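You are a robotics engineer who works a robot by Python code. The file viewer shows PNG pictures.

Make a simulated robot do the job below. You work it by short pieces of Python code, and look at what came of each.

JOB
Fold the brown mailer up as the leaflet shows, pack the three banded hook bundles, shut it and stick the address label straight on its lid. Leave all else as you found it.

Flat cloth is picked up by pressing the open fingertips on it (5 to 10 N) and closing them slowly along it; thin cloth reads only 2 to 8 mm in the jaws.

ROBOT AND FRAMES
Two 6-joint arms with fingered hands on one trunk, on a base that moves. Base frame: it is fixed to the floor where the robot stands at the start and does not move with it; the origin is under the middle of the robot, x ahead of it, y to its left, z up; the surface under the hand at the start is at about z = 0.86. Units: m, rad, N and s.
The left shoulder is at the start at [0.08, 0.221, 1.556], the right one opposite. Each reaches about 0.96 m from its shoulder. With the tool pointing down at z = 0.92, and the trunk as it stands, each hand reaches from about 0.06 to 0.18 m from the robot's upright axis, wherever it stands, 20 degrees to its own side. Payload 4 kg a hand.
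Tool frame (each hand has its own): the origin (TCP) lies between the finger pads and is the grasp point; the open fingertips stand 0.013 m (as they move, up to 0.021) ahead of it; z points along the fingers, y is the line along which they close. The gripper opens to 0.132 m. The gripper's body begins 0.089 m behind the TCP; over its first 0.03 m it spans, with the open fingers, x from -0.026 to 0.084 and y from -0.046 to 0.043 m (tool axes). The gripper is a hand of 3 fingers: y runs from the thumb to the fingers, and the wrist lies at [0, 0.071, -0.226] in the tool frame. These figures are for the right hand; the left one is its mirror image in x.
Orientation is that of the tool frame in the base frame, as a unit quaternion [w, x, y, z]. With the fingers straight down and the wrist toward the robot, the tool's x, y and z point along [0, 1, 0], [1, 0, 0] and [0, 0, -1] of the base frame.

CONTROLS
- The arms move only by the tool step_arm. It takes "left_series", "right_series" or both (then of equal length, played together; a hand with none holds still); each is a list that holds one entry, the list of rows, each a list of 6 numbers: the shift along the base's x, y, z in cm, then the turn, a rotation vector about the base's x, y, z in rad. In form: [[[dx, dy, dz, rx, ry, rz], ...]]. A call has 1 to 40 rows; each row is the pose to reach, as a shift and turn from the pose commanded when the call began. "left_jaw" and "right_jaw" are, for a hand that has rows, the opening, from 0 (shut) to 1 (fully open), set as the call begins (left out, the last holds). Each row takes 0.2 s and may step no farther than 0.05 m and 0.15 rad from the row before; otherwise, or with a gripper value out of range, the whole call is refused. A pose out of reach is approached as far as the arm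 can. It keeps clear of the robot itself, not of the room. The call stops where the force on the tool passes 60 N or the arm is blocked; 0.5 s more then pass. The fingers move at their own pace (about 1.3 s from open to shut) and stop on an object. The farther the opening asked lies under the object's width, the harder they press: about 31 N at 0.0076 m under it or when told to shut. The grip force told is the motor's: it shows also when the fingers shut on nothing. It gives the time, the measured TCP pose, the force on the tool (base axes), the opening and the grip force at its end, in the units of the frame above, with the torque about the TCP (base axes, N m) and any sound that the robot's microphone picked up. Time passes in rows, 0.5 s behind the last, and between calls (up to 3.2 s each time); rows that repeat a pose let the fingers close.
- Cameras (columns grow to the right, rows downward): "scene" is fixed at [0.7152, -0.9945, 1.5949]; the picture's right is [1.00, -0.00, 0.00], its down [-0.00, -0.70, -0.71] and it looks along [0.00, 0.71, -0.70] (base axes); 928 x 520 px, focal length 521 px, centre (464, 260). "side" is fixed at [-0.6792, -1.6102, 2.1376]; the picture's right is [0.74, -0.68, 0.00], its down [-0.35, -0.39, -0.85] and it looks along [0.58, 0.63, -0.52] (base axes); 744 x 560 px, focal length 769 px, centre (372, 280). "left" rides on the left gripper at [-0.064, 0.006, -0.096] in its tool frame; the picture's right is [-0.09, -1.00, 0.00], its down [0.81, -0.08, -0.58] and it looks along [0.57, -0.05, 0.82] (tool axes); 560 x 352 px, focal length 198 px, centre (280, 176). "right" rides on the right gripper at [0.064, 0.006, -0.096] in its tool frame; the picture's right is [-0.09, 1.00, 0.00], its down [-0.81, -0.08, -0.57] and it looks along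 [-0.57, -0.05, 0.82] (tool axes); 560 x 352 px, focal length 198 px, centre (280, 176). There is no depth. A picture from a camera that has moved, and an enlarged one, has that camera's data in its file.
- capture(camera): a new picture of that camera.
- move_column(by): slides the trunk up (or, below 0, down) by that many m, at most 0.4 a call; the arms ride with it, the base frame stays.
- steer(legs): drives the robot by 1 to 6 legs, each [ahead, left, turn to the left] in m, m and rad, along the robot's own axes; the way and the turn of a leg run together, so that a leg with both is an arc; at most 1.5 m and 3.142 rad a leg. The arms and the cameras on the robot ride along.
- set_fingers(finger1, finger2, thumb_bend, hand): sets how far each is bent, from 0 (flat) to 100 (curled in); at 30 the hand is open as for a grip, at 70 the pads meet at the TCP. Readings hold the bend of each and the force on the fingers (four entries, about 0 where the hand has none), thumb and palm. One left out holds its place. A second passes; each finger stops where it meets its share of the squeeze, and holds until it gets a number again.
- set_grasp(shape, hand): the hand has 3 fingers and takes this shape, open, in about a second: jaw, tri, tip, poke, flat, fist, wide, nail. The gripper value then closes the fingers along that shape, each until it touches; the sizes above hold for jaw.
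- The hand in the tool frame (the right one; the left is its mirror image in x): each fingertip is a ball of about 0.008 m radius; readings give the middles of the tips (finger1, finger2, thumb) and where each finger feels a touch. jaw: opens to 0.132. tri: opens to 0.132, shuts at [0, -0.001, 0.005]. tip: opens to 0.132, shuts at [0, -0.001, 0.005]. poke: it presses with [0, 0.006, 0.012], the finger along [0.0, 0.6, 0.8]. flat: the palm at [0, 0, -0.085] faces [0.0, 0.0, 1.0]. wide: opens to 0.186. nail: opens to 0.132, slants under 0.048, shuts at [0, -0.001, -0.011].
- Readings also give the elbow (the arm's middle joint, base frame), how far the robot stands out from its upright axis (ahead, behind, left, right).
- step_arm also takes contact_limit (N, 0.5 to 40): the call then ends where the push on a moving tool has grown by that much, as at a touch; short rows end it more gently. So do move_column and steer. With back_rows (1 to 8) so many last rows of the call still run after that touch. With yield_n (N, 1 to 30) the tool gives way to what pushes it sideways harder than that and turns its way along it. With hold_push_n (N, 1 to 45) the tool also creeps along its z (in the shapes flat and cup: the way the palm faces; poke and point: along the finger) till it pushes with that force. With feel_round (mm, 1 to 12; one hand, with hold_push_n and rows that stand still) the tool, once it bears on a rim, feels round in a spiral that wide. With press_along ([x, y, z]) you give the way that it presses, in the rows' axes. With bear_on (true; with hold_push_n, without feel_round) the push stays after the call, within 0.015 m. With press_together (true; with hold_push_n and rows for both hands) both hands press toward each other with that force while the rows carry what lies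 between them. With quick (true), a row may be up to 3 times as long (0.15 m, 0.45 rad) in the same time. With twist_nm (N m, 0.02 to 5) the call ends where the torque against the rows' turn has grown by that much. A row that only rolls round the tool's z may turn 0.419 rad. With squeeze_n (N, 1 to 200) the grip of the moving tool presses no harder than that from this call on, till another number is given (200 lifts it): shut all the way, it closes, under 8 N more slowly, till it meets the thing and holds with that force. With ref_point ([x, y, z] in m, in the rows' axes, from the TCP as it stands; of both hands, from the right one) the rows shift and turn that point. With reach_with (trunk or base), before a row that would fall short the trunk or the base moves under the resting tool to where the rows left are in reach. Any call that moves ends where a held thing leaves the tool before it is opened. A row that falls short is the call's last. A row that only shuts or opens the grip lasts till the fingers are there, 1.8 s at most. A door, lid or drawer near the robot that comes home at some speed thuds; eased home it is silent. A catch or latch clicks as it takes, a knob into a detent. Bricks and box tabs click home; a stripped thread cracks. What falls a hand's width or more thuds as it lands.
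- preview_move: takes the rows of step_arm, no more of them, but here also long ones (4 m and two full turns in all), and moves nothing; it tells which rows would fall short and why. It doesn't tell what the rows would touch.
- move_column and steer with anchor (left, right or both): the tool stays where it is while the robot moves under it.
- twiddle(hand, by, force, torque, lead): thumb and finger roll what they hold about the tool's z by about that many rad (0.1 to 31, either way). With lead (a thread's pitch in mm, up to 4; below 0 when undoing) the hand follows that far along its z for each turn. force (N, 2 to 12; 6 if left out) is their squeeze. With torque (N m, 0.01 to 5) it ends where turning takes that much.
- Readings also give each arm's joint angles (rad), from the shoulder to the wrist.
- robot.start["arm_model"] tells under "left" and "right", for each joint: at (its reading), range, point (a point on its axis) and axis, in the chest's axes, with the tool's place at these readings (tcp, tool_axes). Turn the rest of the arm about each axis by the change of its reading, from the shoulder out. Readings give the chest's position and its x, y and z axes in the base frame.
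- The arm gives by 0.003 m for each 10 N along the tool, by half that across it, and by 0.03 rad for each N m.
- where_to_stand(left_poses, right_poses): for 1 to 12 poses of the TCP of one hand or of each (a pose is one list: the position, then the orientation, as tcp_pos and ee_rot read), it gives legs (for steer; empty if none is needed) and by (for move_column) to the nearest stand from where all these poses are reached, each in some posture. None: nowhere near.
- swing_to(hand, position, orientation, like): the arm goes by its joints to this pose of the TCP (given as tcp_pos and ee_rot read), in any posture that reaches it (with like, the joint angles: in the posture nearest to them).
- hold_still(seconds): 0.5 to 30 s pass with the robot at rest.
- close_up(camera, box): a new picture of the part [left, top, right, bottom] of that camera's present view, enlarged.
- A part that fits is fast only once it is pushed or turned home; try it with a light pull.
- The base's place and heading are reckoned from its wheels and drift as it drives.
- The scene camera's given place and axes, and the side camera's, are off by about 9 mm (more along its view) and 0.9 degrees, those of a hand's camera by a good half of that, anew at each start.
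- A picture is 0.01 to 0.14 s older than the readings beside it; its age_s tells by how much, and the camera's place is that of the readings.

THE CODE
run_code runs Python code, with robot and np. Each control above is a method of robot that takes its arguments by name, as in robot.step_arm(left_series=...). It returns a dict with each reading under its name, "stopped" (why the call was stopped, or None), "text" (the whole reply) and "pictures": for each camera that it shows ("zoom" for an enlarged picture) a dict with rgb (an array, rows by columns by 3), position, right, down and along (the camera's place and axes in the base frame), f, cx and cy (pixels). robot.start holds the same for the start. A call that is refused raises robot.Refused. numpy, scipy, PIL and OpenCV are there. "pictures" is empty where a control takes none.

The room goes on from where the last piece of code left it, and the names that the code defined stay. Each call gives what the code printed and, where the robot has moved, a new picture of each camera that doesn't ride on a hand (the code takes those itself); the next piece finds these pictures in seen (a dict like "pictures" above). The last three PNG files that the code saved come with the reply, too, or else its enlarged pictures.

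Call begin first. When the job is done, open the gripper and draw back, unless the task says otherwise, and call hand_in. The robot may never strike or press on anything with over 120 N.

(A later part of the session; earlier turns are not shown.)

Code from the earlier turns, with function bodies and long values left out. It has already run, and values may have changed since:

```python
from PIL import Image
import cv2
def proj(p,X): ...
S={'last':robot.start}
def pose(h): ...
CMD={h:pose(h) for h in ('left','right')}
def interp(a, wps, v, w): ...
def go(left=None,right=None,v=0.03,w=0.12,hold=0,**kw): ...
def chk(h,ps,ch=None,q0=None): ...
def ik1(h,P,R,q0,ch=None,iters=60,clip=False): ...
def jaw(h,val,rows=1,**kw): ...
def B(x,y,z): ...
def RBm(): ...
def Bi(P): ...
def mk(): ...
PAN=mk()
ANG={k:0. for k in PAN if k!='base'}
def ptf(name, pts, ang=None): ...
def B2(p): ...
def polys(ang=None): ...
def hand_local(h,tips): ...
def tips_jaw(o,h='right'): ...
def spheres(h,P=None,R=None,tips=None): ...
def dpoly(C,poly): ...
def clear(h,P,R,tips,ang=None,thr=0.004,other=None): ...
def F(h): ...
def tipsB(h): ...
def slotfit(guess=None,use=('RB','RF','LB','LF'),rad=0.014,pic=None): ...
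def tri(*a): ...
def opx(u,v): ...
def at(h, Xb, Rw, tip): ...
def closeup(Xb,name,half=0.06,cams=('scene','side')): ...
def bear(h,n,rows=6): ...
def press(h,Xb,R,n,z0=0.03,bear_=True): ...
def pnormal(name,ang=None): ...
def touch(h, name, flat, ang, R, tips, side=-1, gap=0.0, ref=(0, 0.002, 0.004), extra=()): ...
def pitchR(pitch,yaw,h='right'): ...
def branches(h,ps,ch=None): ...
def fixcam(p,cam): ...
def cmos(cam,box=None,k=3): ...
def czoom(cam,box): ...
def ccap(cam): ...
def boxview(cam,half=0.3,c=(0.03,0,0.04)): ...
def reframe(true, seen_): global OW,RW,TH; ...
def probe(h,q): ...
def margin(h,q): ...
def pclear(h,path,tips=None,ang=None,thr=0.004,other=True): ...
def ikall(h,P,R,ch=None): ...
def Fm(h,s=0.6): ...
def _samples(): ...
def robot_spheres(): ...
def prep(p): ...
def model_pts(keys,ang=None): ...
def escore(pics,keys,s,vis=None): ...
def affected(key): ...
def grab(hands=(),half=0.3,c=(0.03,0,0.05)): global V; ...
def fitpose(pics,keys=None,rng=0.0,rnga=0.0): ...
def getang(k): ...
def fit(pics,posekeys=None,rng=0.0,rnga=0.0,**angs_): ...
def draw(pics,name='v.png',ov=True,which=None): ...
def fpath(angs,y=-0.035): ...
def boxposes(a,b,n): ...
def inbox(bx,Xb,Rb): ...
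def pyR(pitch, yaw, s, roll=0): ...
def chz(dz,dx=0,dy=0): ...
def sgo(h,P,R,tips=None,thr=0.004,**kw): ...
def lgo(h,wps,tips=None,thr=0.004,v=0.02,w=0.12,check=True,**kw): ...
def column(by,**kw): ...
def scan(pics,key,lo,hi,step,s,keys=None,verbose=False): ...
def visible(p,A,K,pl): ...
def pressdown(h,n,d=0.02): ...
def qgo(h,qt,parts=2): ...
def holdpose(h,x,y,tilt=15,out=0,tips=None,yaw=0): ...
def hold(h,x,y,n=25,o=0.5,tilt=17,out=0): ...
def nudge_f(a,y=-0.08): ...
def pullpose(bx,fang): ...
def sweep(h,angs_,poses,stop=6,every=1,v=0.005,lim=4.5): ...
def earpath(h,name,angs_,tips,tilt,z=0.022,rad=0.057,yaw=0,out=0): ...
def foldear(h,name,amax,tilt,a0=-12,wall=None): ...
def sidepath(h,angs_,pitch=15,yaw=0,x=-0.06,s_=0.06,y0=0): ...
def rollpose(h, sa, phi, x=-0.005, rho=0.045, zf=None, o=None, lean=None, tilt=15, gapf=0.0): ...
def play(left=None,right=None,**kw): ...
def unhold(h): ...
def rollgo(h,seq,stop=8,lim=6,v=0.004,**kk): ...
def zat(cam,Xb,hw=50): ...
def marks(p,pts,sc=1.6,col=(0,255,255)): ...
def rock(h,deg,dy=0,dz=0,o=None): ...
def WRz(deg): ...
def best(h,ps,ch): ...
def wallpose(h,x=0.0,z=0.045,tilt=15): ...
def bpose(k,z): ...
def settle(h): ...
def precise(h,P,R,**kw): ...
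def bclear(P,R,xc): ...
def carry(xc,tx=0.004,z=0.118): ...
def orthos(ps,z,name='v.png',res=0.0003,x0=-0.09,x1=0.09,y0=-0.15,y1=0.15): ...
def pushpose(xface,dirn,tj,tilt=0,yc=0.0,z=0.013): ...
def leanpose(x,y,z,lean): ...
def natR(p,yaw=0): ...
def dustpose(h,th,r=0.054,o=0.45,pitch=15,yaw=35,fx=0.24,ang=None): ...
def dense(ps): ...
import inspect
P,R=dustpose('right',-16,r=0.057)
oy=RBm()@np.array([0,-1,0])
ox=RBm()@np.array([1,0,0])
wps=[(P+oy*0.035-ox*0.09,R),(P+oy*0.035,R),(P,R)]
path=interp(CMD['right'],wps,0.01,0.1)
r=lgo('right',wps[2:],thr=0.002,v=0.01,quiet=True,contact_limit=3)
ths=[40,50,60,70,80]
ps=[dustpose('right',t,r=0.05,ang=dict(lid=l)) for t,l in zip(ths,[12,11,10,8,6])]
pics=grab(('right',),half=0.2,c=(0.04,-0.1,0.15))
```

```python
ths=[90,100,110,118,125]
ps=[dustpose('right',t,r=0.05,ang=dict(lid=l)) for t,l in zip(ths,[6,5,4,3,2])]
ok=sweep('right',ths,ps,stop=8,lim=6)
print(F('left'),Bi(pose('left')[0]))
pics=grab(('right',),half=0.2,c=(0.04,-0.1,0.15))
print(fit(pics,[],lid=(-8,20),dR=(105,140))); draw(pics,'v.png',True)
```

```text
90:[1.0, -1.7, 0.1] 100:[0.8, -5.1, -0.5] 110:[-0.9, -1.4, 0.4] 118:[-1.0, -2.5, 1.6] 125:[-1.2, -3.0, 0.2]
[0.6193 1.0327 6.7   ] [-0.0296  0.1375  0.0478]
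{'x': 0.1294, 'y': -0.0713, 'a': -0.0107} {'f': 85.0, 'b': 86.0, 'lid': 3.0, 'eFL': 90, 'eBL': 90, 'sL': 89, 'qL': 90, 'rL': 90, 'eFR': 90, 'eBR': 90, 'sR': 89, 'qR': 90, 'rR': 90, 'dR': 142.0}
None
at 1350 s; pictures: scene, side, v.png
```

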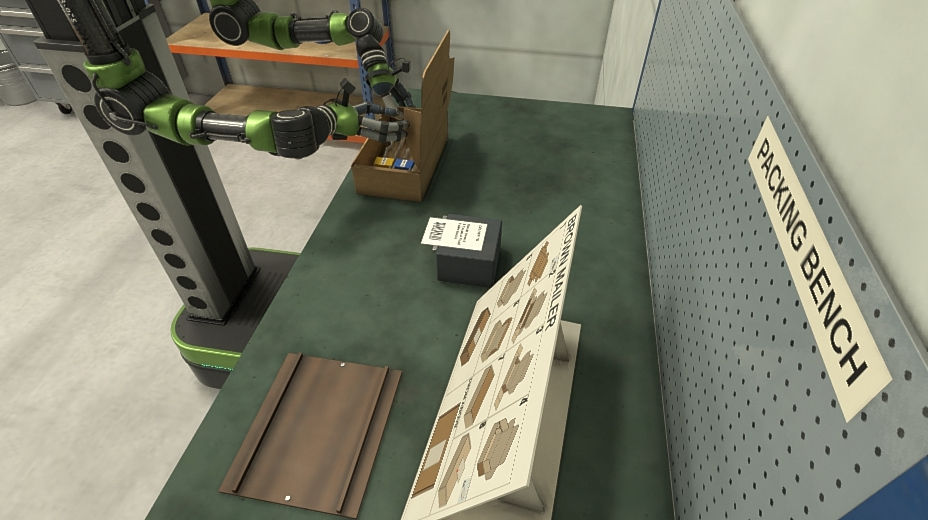

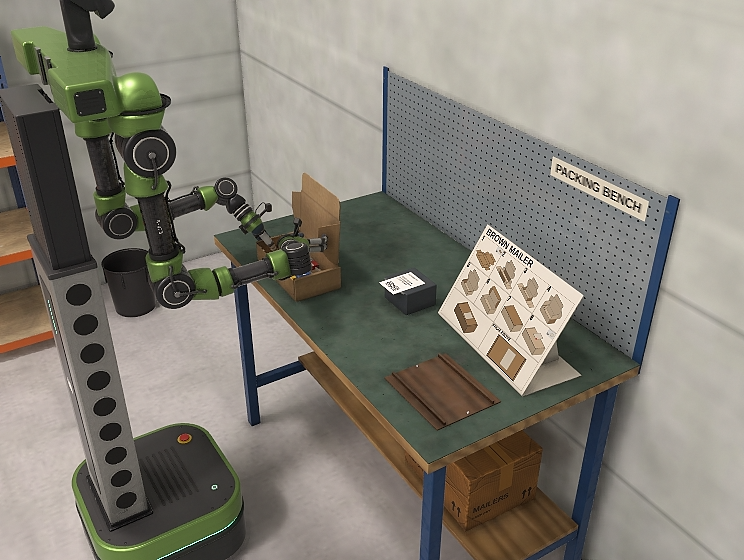

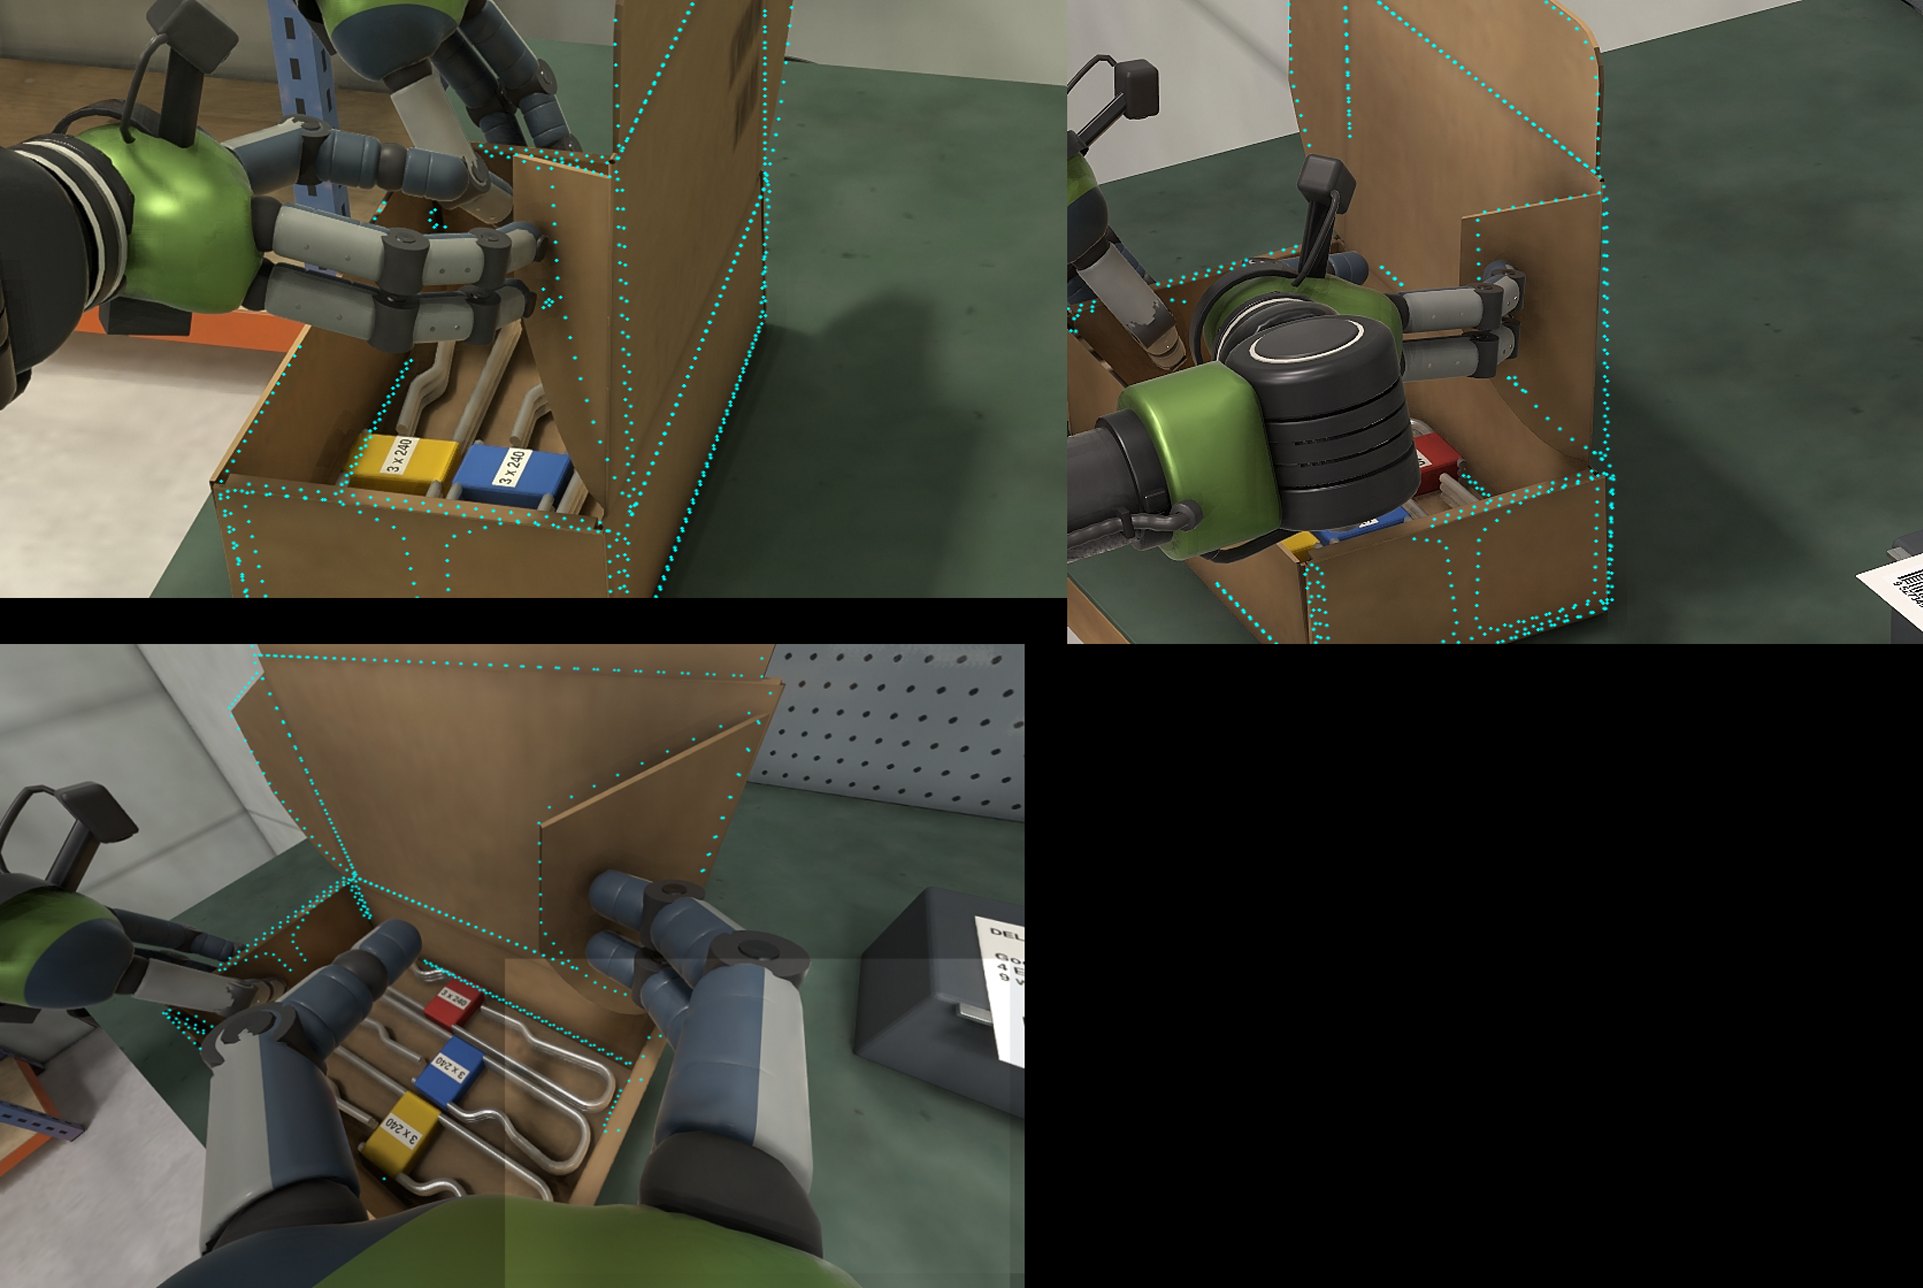

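```python
def pick(pics,obs,s=1.15):
    # obs: {index:(u,v) in the composite picture}
    out=[]
    for i,(u,v) in obs.items():
        u/=s; v/=s
        if i%2==1: u-= (928 if i==1 else 891)
        if i>=2: v-=560
        k=pics[i]['rgb'].shape[1]/891 if pics[i]['rgb'].shape[1]>1000 else 1
        out.append((pics[i],(u*k,v*k)))
    A=np.zeros((3,3)); b=np.zeros(3); ds=[]
    for p,(u,v) in out:
        d=np.array(p['along'])+np.array(p['right'])*(u-p['cx'])/p['f']+np.array(p['down'])*(v-p['cy'])/p['f']; d/=np.linalg.norm(d)
        M=np.eye(3)-np.outer(d,d); A+=M; b+=M@p['position']; ds.append((M,p['position']))
    X=np.linalg.solve(A,b); return Bi(X),[round(1000*np.linalg.norm(M@(X-o)),1) for M,o in ds]
c1=pick(pics,{0:(516,155),1:(1463,218),2:(541,825)}); c0=pick(pics,{0:(610,178),1:(1598,193),2:(772,712)})
print(c1,c0); d=c1[0]-c0[0]; print(np.degrees(np.arctan2(-d[0],-d[1])))
print(ptf('dR',[(0.294,-0.13),(0.2705,-0.195)],dict(dR=127)))
```

```text
(array([ 0.033 , -0.0854,  0.1999]), [np.float64(0.6), np.float64(0.2), np.float64(0.8)]) (array([ 0.0801, -0.1313,  0.2201]), [np.float64(0.9), np.float64(0.9), np.float64(1.3)])
134.2764972337643
[[ 0.0839 -0.13    0.2191]
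 [ 0.0316 -0.0909  0.1965]]
at 1350 s; pictures: none, as the robot has not moved
```

```python
ANG['dR']=95
ths=[115,105,95,85,72]
ps=[dustpose('right',t,r=0.052,ang=dict(lid=2)) for t in ths]
ok=sweep('right',ths,ps,stop=8,lim=6)
pics=grab(('right',),half=0.2,c=(0.04,-0.1,0.15))
print(fit(pics,['base','sR','b','f'],0.004,0.02,lid=(-8,20),dR=(80,115))); draw(pics,'v.png',True)
```

```text
115:[-1.1, -0.9, 0.0] 105:[-1.0, -1.1, -0.9] 95:[-0.5, -0.3, 0.1] 85:[0.1, 0.5, -0.2] 72:[0.3, 0.3, 0.6]
{'x': 0.1264, 'y': -0.0735, 'a': -0.026} {'f': 85.0, 'b': 86.0, 'lid': 5.5, 'eFL': 90, 'eBL': 90, 'sL': 89, 'qL': 90, 'rL': 90, 'eFR': 90, 'eBR': 90, 'sR': 89, 'qR': 90, 'rR': 90, 'dR': 97.0}
None
at 1356 s; pictures: scene, side, v.png
```

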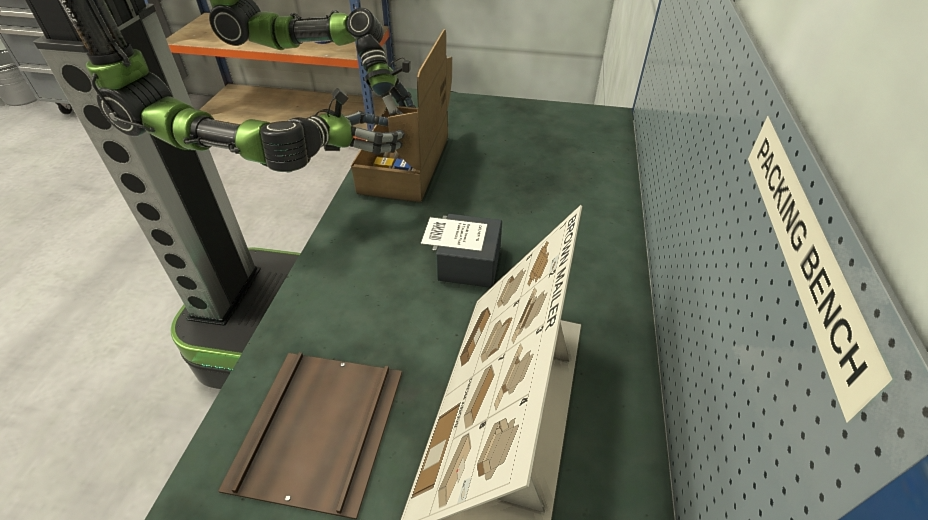

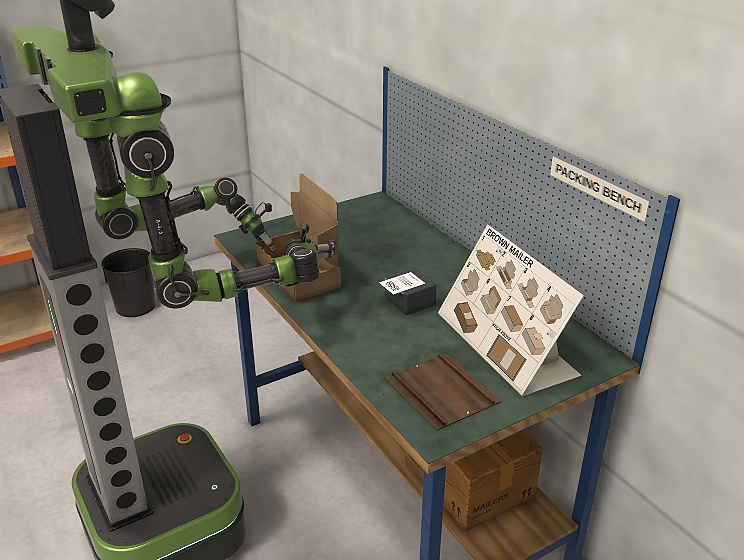

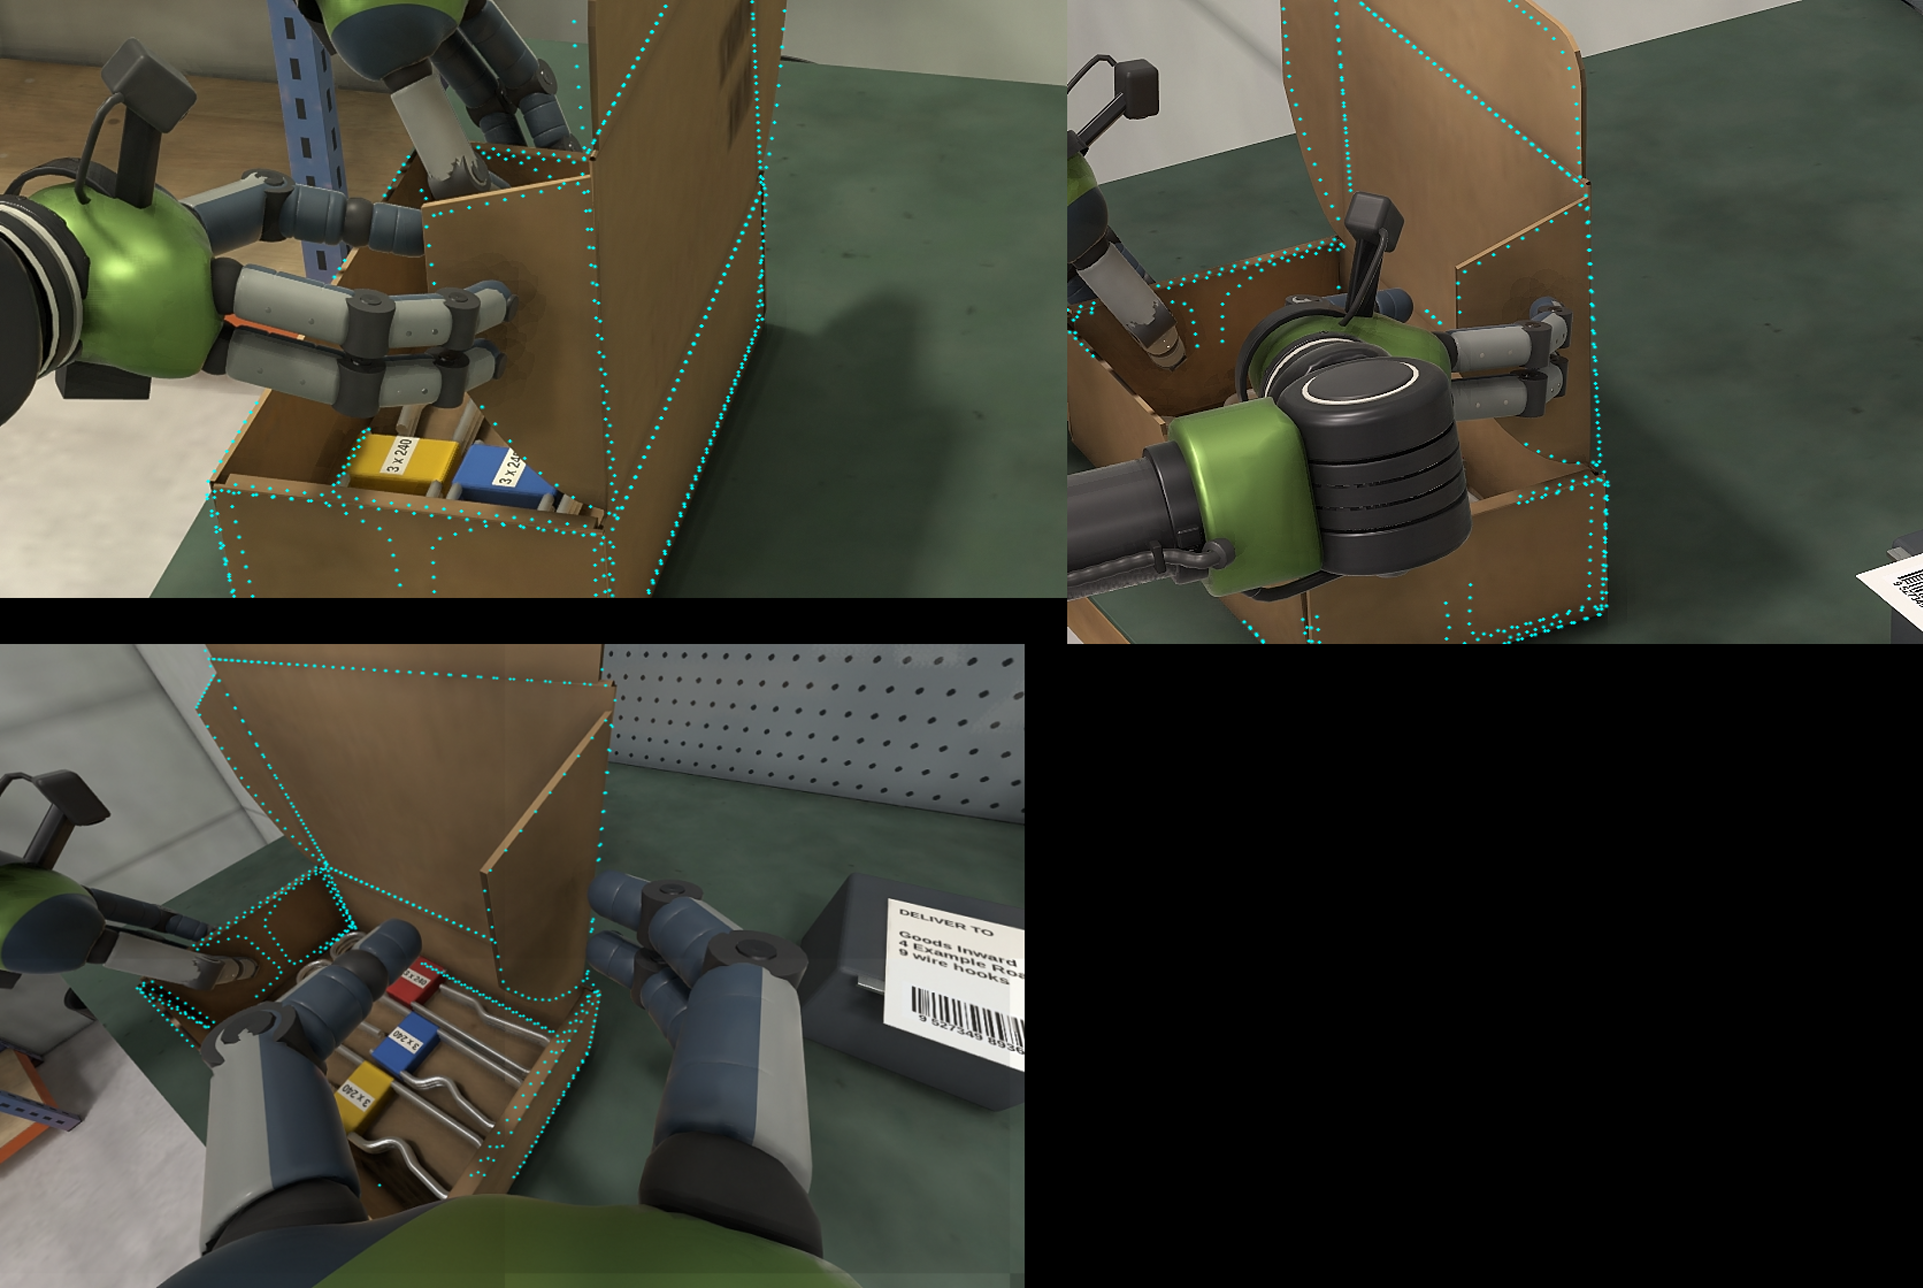

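```python
def dtouch(h,name,flat,ang,R,tips,side,digit,d0=0.03,gap=0.0):
    n=RBm()@pnormal(name,ang)*side; X=B2(ptf(name,[flat],ang))[0]; pl=B2(ptf(name,PAN[name][0],ang))
    c,rr,nm=hand_local(h,tips); m_=np.array([k.startswith(digit) for k in nm]); ref=np.array(tips[2]) if digit=='th' else (np.array(tips[0])+tips[1])/2
    C0=(c[m_]-ref)@R.T+X; d=d0
    for it in range(60):
        m=(dpoly(C0+n*d,pl)-rr[m_]-0.0015).min()-gap
        if abs(m)<5e-5: break
        d-=m*0.9
    return X+n*d-R@ref
tips=S['last']['right_fingertips']; R=pitchR(15,15,'right')
ps=[(dtouch('right','dR',(0.245,-0.18),dict(dR=t),R,tips,1,'th'),R) for t in (112,100,96,93,91.5)]
for p in ps: print(Bi(p[0]).round(4),clear('right',*p,tips,None,0.004,spheres('left')))
print(Bi(CMD['right'][0]))
r=lgo('right',ps[0],thr=0.002,v=0.008,quiet=True)
r=go(right=ps[1],v=0.004,quiet=True,hold=1); settle('right'); print(Bi(pose('right')[0]),F('right'))
pics=grab(('right',),half=0.2,c=(0.04,-0.1,0.15)); fit(pics,[],dR=(85,105)); draw(pics,'v.png',True)
```

```text
[ 0.0441 -0.1358  0.1695] {}
[ 0.0373 -0.1491  0.1693] {'dR': ('thc', 3.3)}
[ 0.0359 -0.1533  0.1693] {'dR': ('thc', -1.1)}
[ 0.035  -0.1566  0.1693] {'dR': ('thc', -4.4)}
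[ 0.0347 -0.158   0.1693] {'dR': ('thc', -5.9)}
[ 0.0174 -0.1248  0.168 ]
[ 0.0369 -0.1475  0.1698] [ 0.05   -0.8047 -1.    ]
{'x': 0.1264, 'y': -0.0735, 'a': -0.026} {'f': 85.0, 'b': 86.0, 'lid': 5.5, 'eFL': 90, 'eBL': 90, 'sL': 89, 'qL': 90, 'rL': 90, 'eFR': 90, 'eBR': 90, 'sR': 89, 'qR': 90, 'rR': 90, 'dR': 96.5}
at 1359 s; pictures: scene, side, v.png
```

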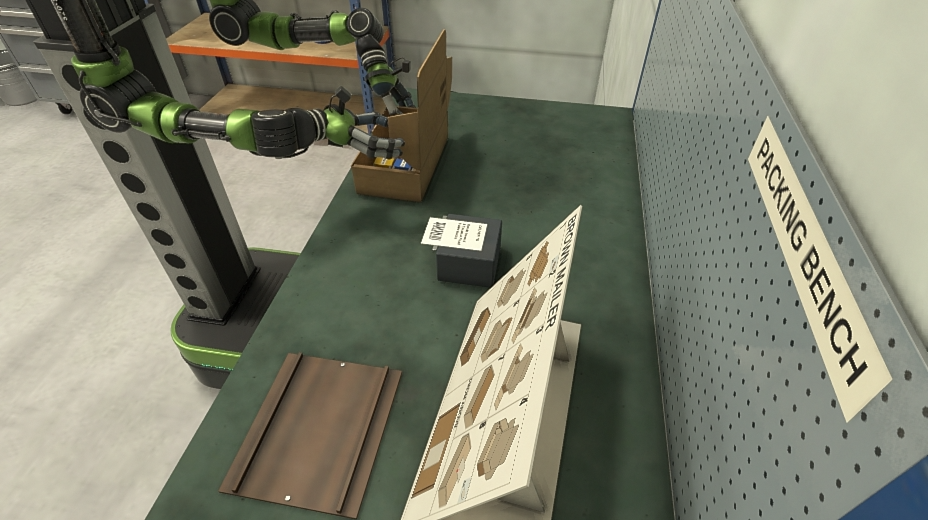

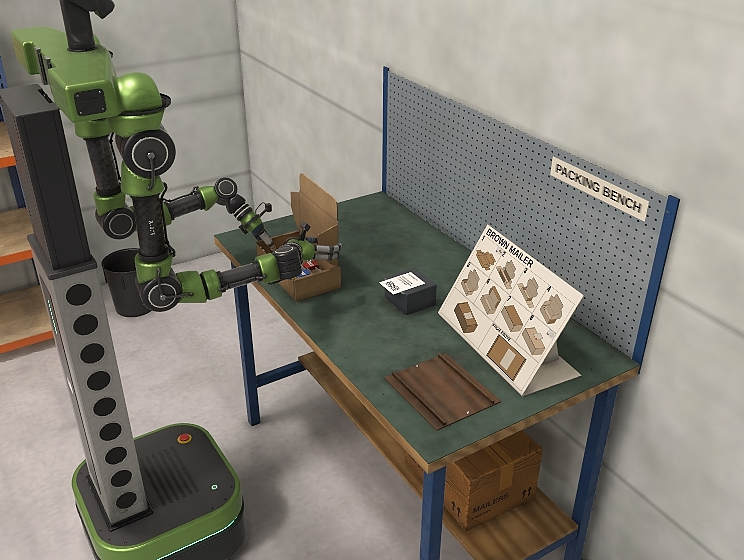

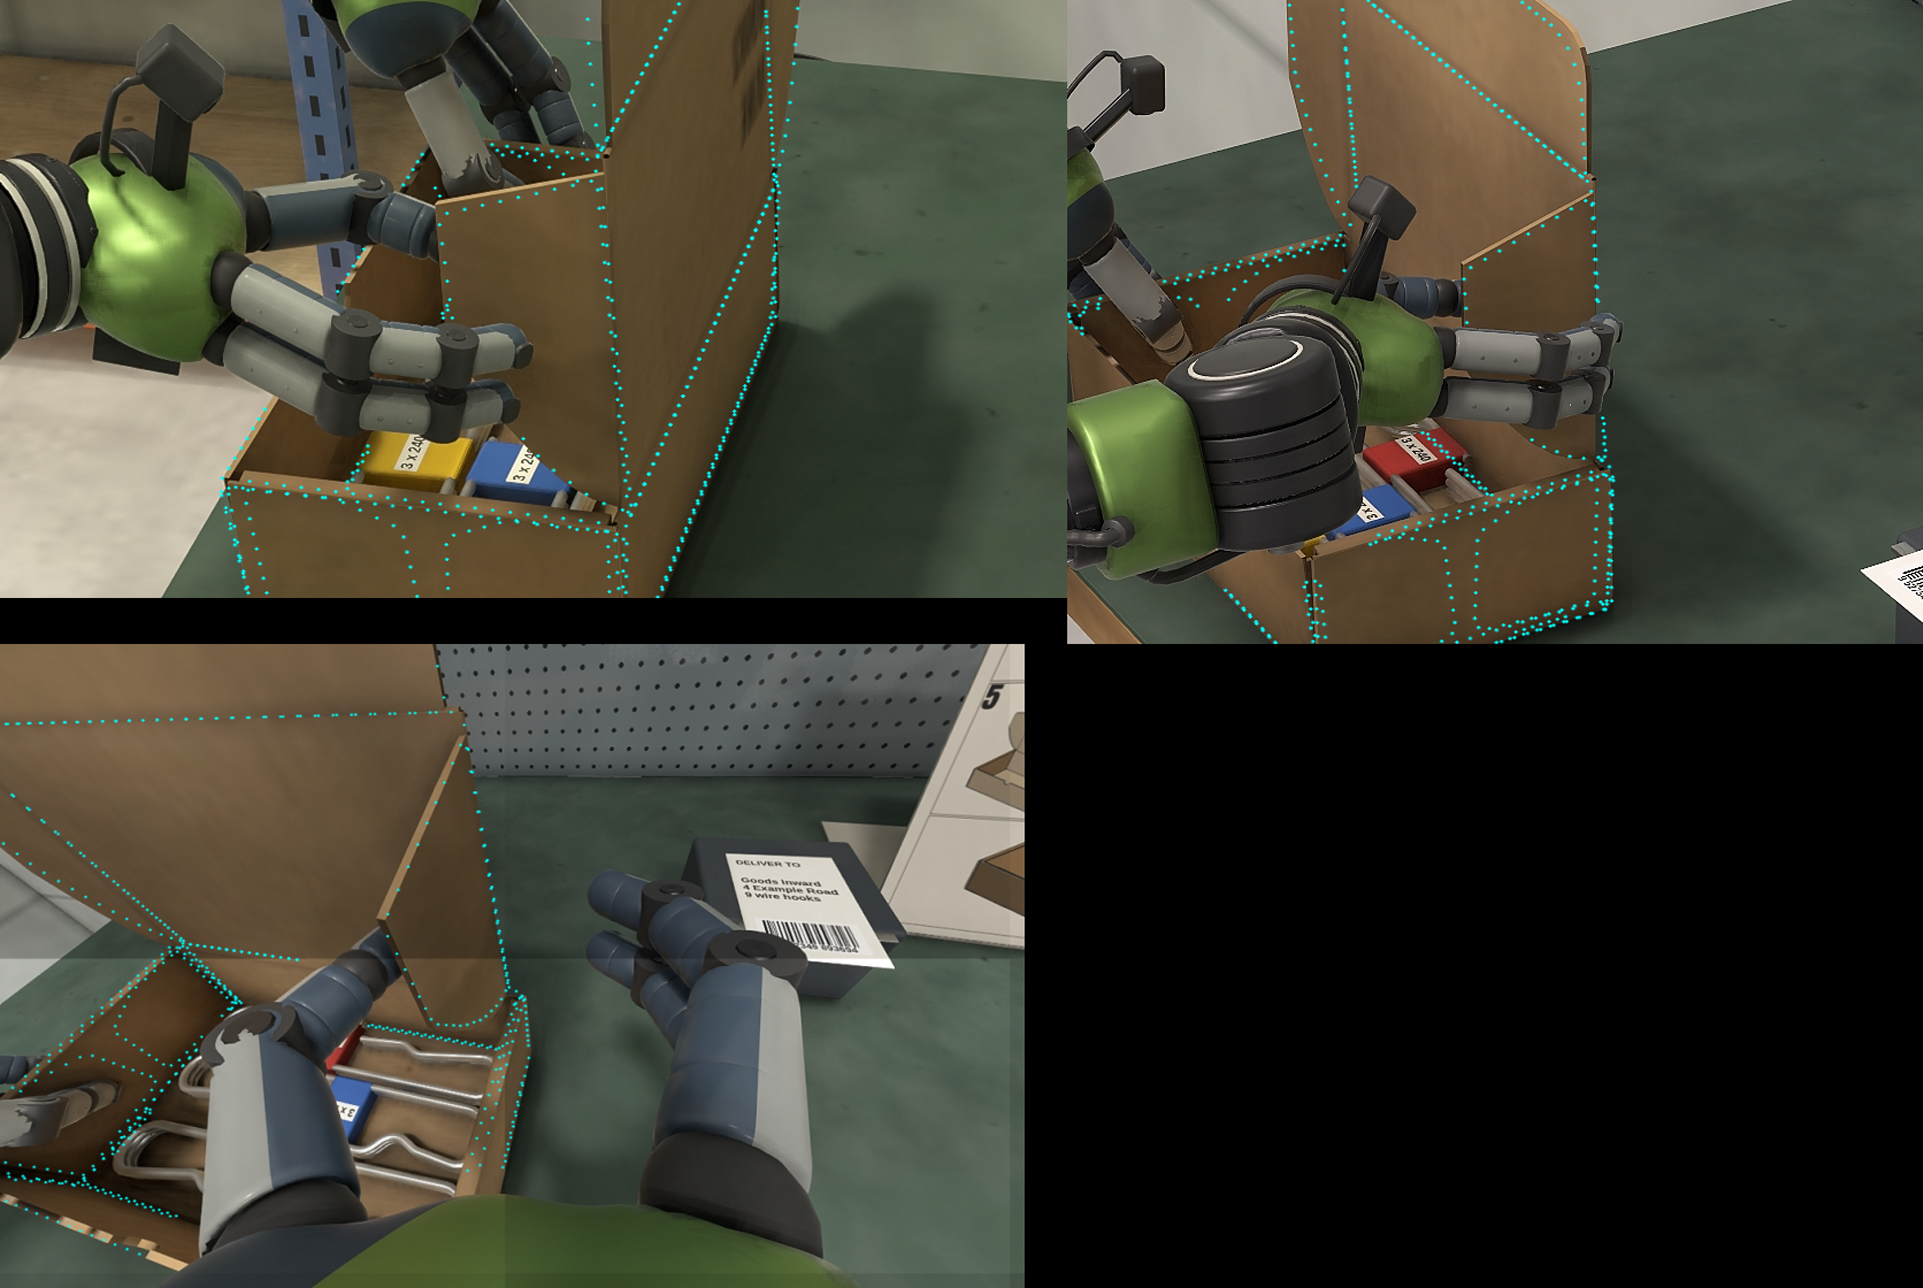

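```python
r=go(right=ps[3],v=0.002,quiet=True,hold=1); settle('right'); print(Bi(pose('right')[0]),F('right'))
r=go(right=ps[0],v=0.005,quiet=True)
def campose(h,Cb,R):
    s=1 if h=='right' else -1
    return B(*Cb)-R@np.array([s*0.064,0.006,-0.096]),R
R=pitchR(15,0,'right'); P,R=campose('right',(-0.10,-0.13,0.27),R); print(Bi(P))
r=lgo('right',[(CMD['right'][0]+RBm()@np.array([-0.06,0,0.01]),None),(P,R)],thr=0.002,quiet=True); settle('right')
pics=grab(('right',),half=0.2,c=(0.04,-0.1,0.15)); fit(pics,[],lid=4,dR=(85,105)); draw(pics,'v.png',True)
def edgeon(h,name='c.png'):
    sg=1 if h=='left' else -1; b=ccap(h); n='dL' if h=='left' else 'dR'
    pts=np.vstack([polys()[n],[B(-0.02,sg*0.135,0.078)]]); uv=proj(b,pts); c=(uv.min(0)+uv.max(0))/2; hh=(uv.max(0)-uv.min(0))[1]/2+8
    p=czoom(h,[max(0,c[0]-hh*1.59),max(0,c[1]-hh),min(560,c[0]+hh*1.59),min(352,c[1]+hh)]); V['edge']=p
    im=cv2.resize(np.asarray(p['rgb']).astype('uint8'),None,fx=3,fy=3,interpolation=cv2.INTER_CUBIC)
    for t,col in ((85,(255,0,0)),(90,(0,255,0)),(95,(0,255,255)),(100,(255,0,255))):
        for u in proj(p,B2(ptf(n,[(x,sg*0.195) for x in (0.217,0.244,0.2705)],{n:t})))*3: cv2.circle(im,(int(u[0]),int(u[1])),3,col,-1)
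    for u in proj(p,B2(ptf(n,[(x,sg*0.13) for x in (0.154,0.2,0.25,0.294)])))*3: cv2.circle(im,(int(u[0]),int(u[1])),3,(255,255,0),-1)
    for x in (-0.04,0,0.04,0.07):
        for y in (0.1317,0.1415):
            u=proj(p,B(x,sg*y,0.079))*3; cv2.circle(im,(int(u[0]),int(u[1])),3,(255,255,255),-1)
    Image.fromarray(im).save(name); print(Bi(p['position']))
edgeon('right')
```

```text
[ 0.0355 -0.1597  0.1691] [-0.2577 -0.2521  0.1   ]
[-0.0238 -0.124   0.1833]
{'x': 0.1264, 'y': -0.0735, 'a': -0.026} {'f': 85.0, 'b': 86.0, 'lid': 5.0, 'eFL': 90, 'eBL': 90, 'sL': 89, 'qL': 90, 'rL': 90, 'eFR': 90, 'eBR': 90, 'sR': 89, 'qR': 90, 'rR': 90, 'dR': 100.0}
[-0.1142 -0.1298  0.2725]
at 1365 s; pictures: scene, side, v.png, c.png
```

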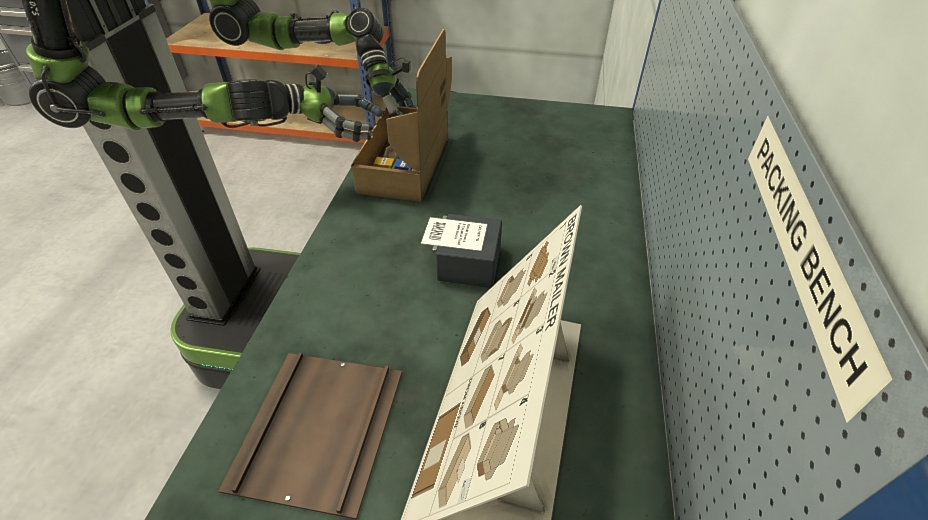

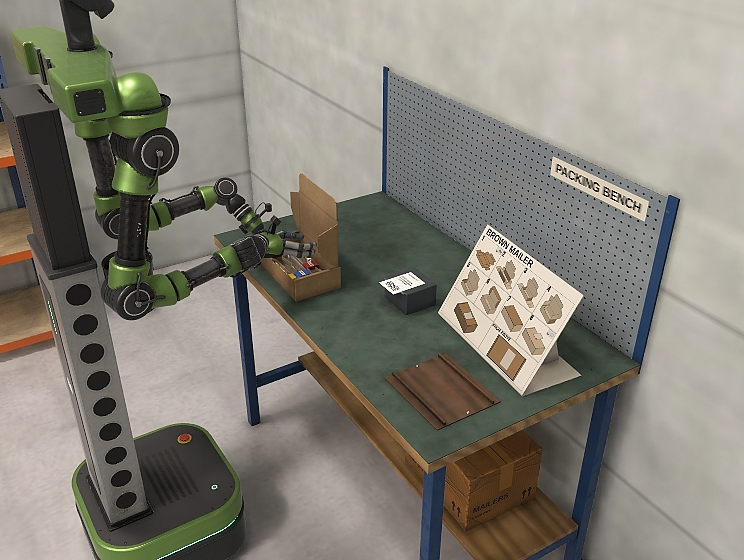

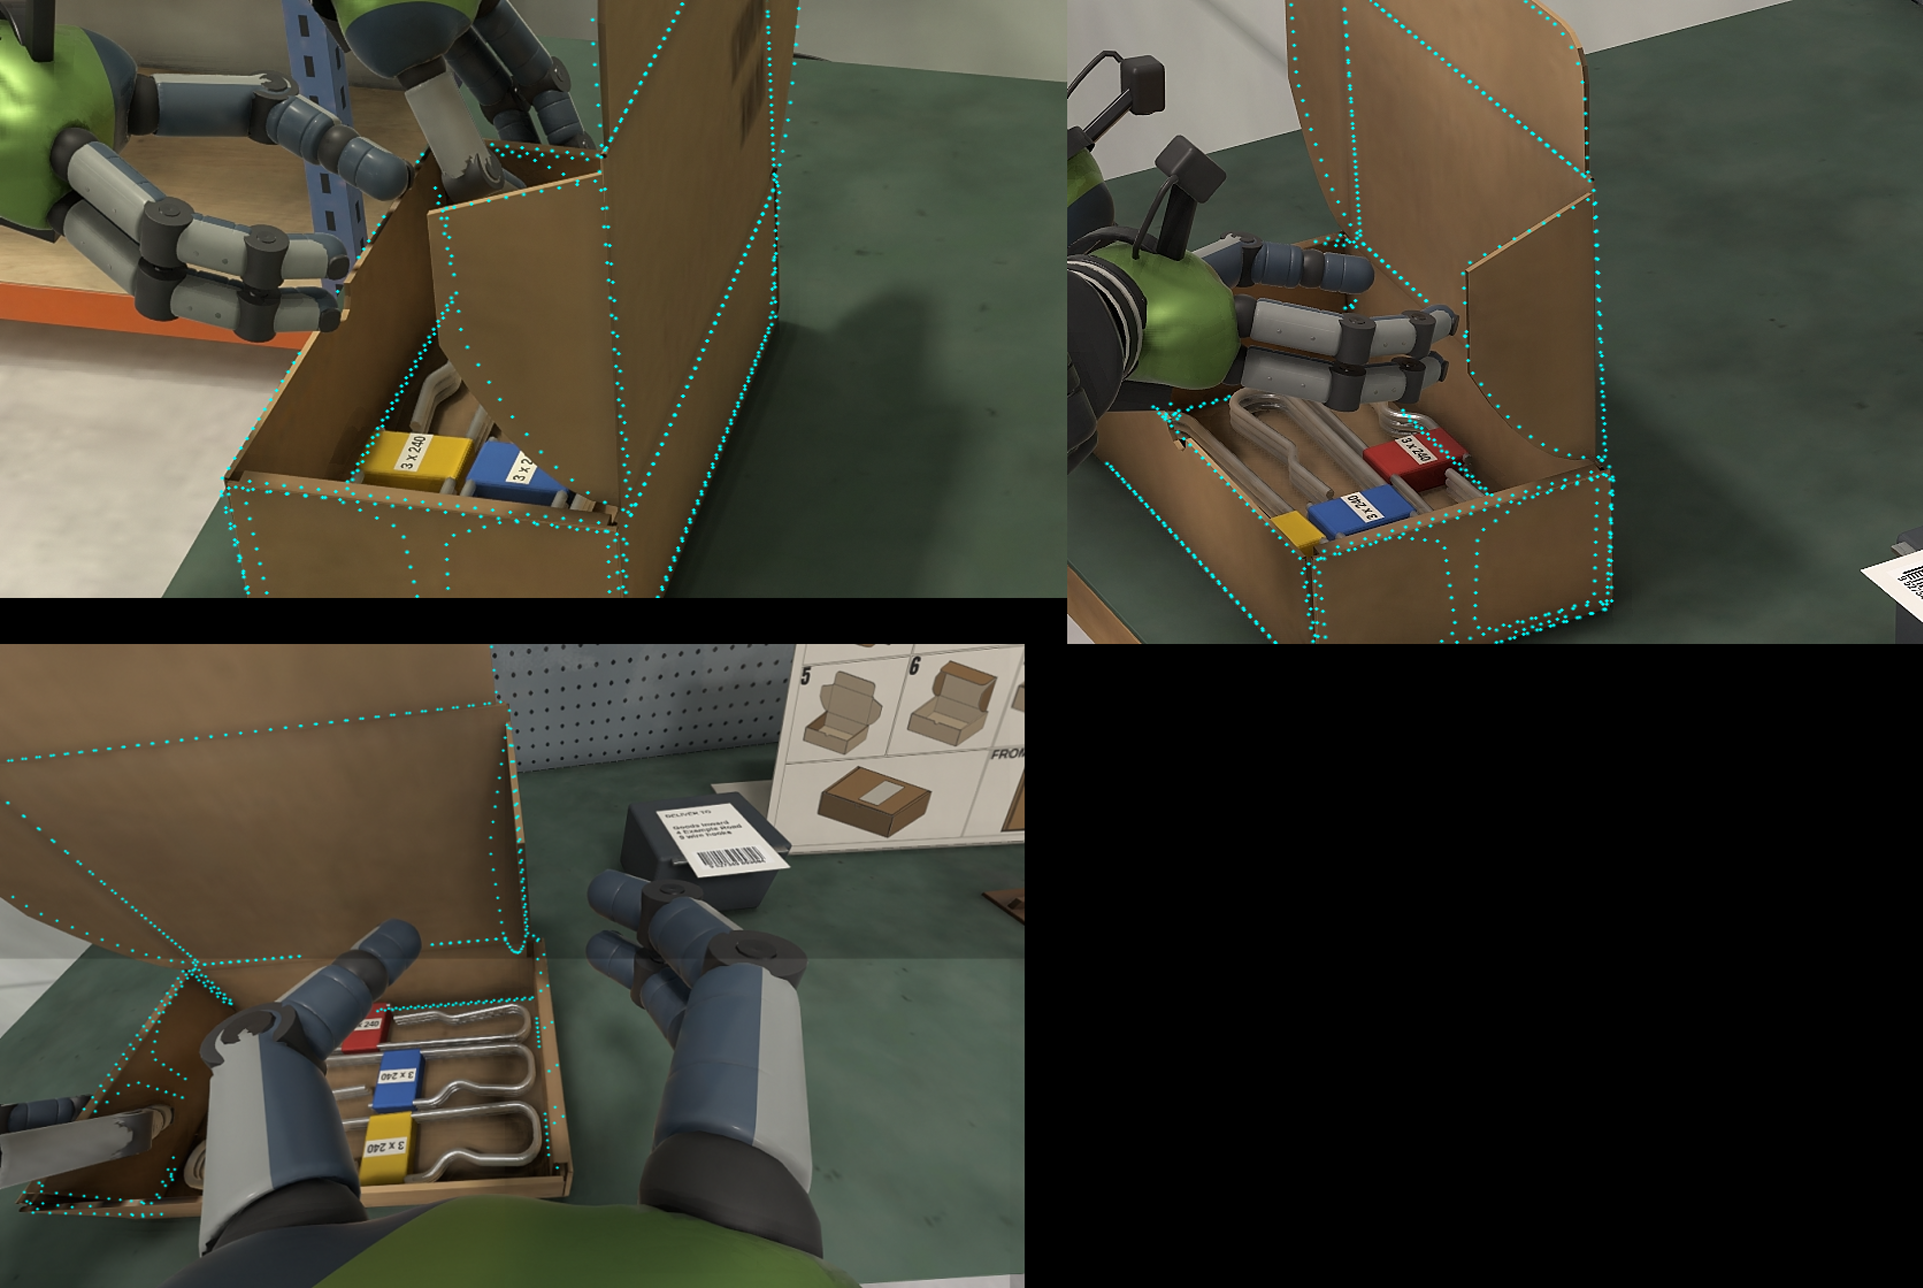

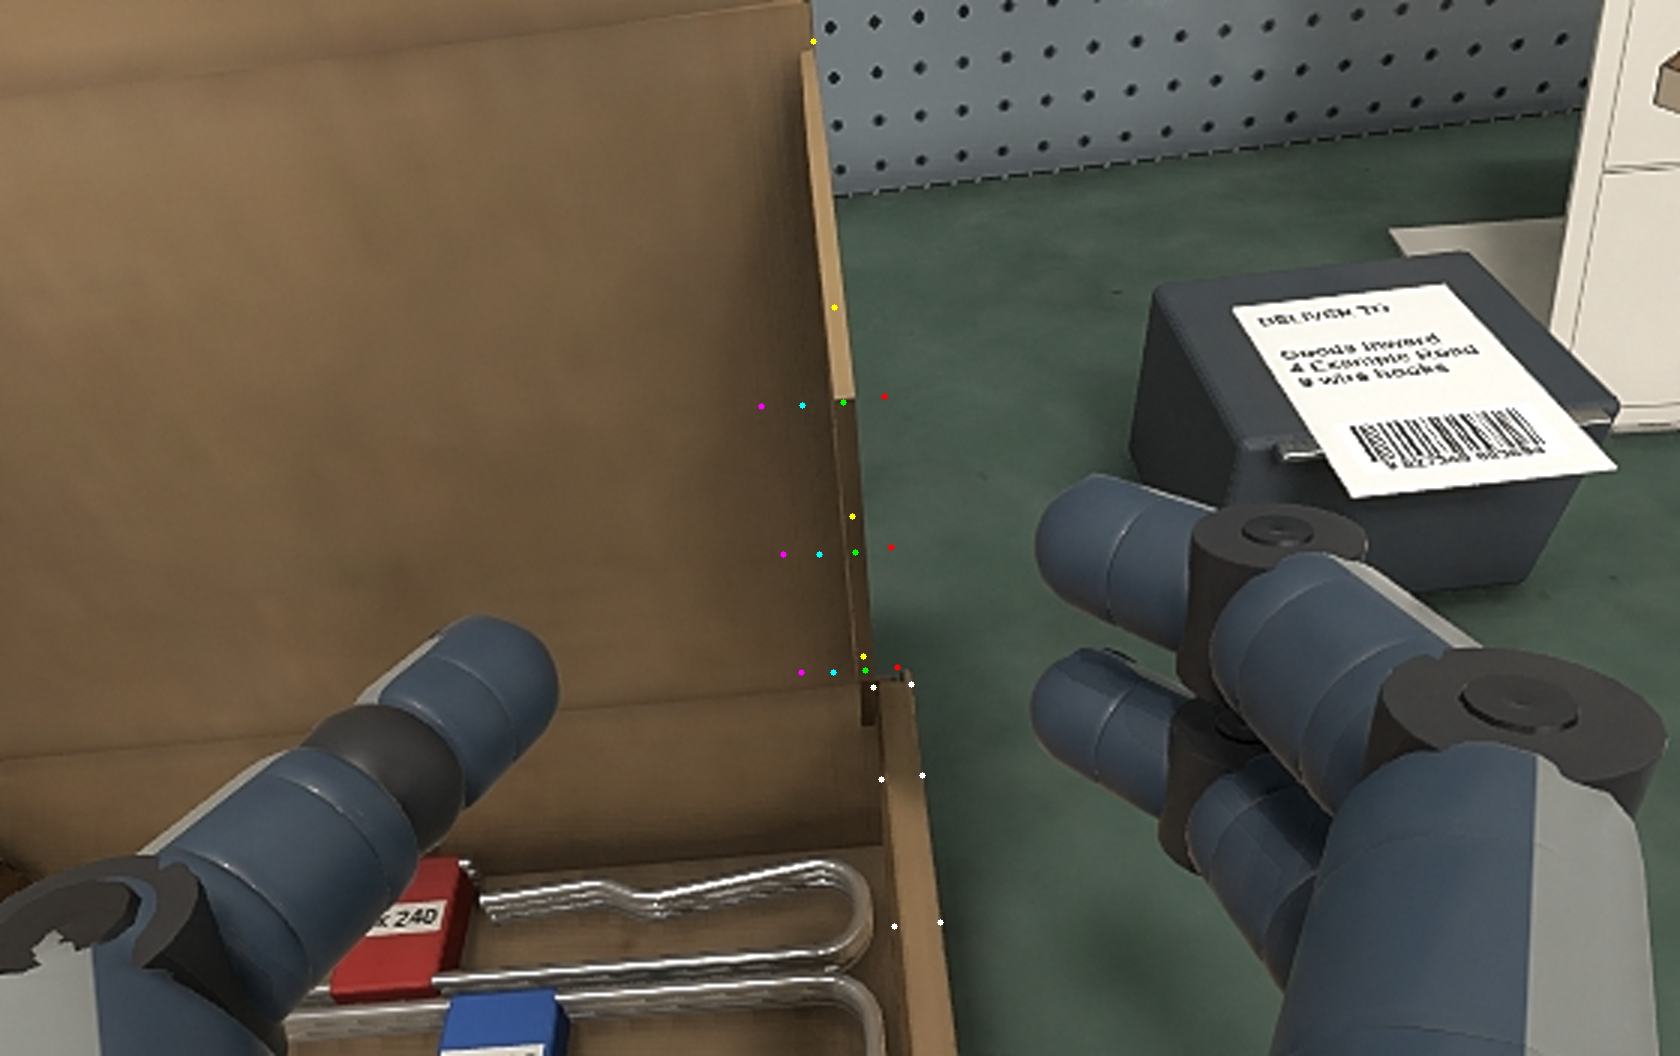

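```python
ANG['dR']=90
for x,z,t in [(-0.03,0.048,30),(-0.04,0.052,35),(-0.035,0.055,40),(-0.04,0.056,40),(-0.035,0.056,45)]:
    P,R=wallpose('right',x,z,t)
    print(x,z,t,clear('right',P,R,tips_jaw(0.3),dict(lid=16),0.012),chk('right',interp(CMD['right'],[(P+[0,0,0.07],R),(P,R)],0.02,0.1))[1:])
```

```text
-0.03 0.048 30 {'dR': ('cam', 0.9)} (0.01, [])
-0.04 0.052 35 {'f': ('tha', 9.0)} (0.0, [])
-0.035 0.055 40 {'f': ('tha', 10.8)} (0.0, [])
-0.04 0.056 40 {'f': ('tha', 7.7)} (-0.0, [])
-0.035 0.056 45 {'f': ('tha', 7.5)} (0.0, [])
at 1365 s; pictures: none, as the robot has not moved
```

```python
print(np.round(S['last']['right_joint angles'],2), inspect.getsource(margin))
P,R=wallpose('right',-0.038,0.053,37)
for dz in (0.07,0.04,0.0):
    q,e=ik1('right',P+[0,0,dz]+RBm()@np.array([-0.4*dz,0,0]),R,np.array(S['last']['right_joint angles']),None); print(dz,q.round(2),e,margin('right',q))
print([j['range'] for j in robot.start['arm_model']['right']['joints']] if 'joints' in robot.start['arm_model']['right'] else robot.start['arm_model']['right'].keys())
```

```text
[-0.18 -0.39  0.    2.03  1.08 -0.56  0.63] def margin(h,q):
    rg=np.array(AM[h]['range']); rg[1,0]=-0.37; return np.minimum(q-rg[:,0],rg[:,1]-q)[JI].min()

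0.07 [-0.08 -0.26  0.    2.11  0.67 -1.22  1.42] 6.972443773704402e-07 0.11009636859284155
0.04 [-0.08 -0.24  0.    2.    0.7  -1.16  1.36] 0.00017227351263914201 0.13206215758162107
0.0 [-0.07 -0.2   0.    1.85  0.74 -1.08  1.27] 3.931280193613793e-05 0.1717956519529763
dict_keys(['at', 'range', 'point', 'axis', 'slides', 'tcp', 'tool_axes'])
at 1365 s; pictures: none, as the robot has not moved
```

```python
jaw('right',0.3,rows=2)
P,R=wallpose('right',-0.038,0.053,37)
P1=P+RBm()@np.array([-0.03,0,0.07])
r=lgo('right',[(P1,R)],thr=0.004,quiet=True)
if r: 
    precise('right',P+RBm()@np.array([-0.012,0,0.04]),R,v=0.01)
    r=lgo('right',[(P,R)],thr=0.001,v=0.008,quiet=True,contact_limit=3); settle('right'); print(Bi(pose('right')[0]),F('right'),tipsB('right'))
    closeup((-0.03,-0.137,0.06),'c.png',0.08,('scene','right'))
```

```text
at [ 0.0735 -0.2092  0.094 ] err [-0.7 -0.2 -1. ]
[-0.0381 -0.1385  0.053 ] [ 0.6879  0.1298 -0.3   ] [[-0.0251 -0.1662  0.055 ]
 [-0.0445 -0.1661  0.042 ]
 [-0.0368 -0.1106  0.0501]]
at 1374 s; pictures: scene, side, c.png
```

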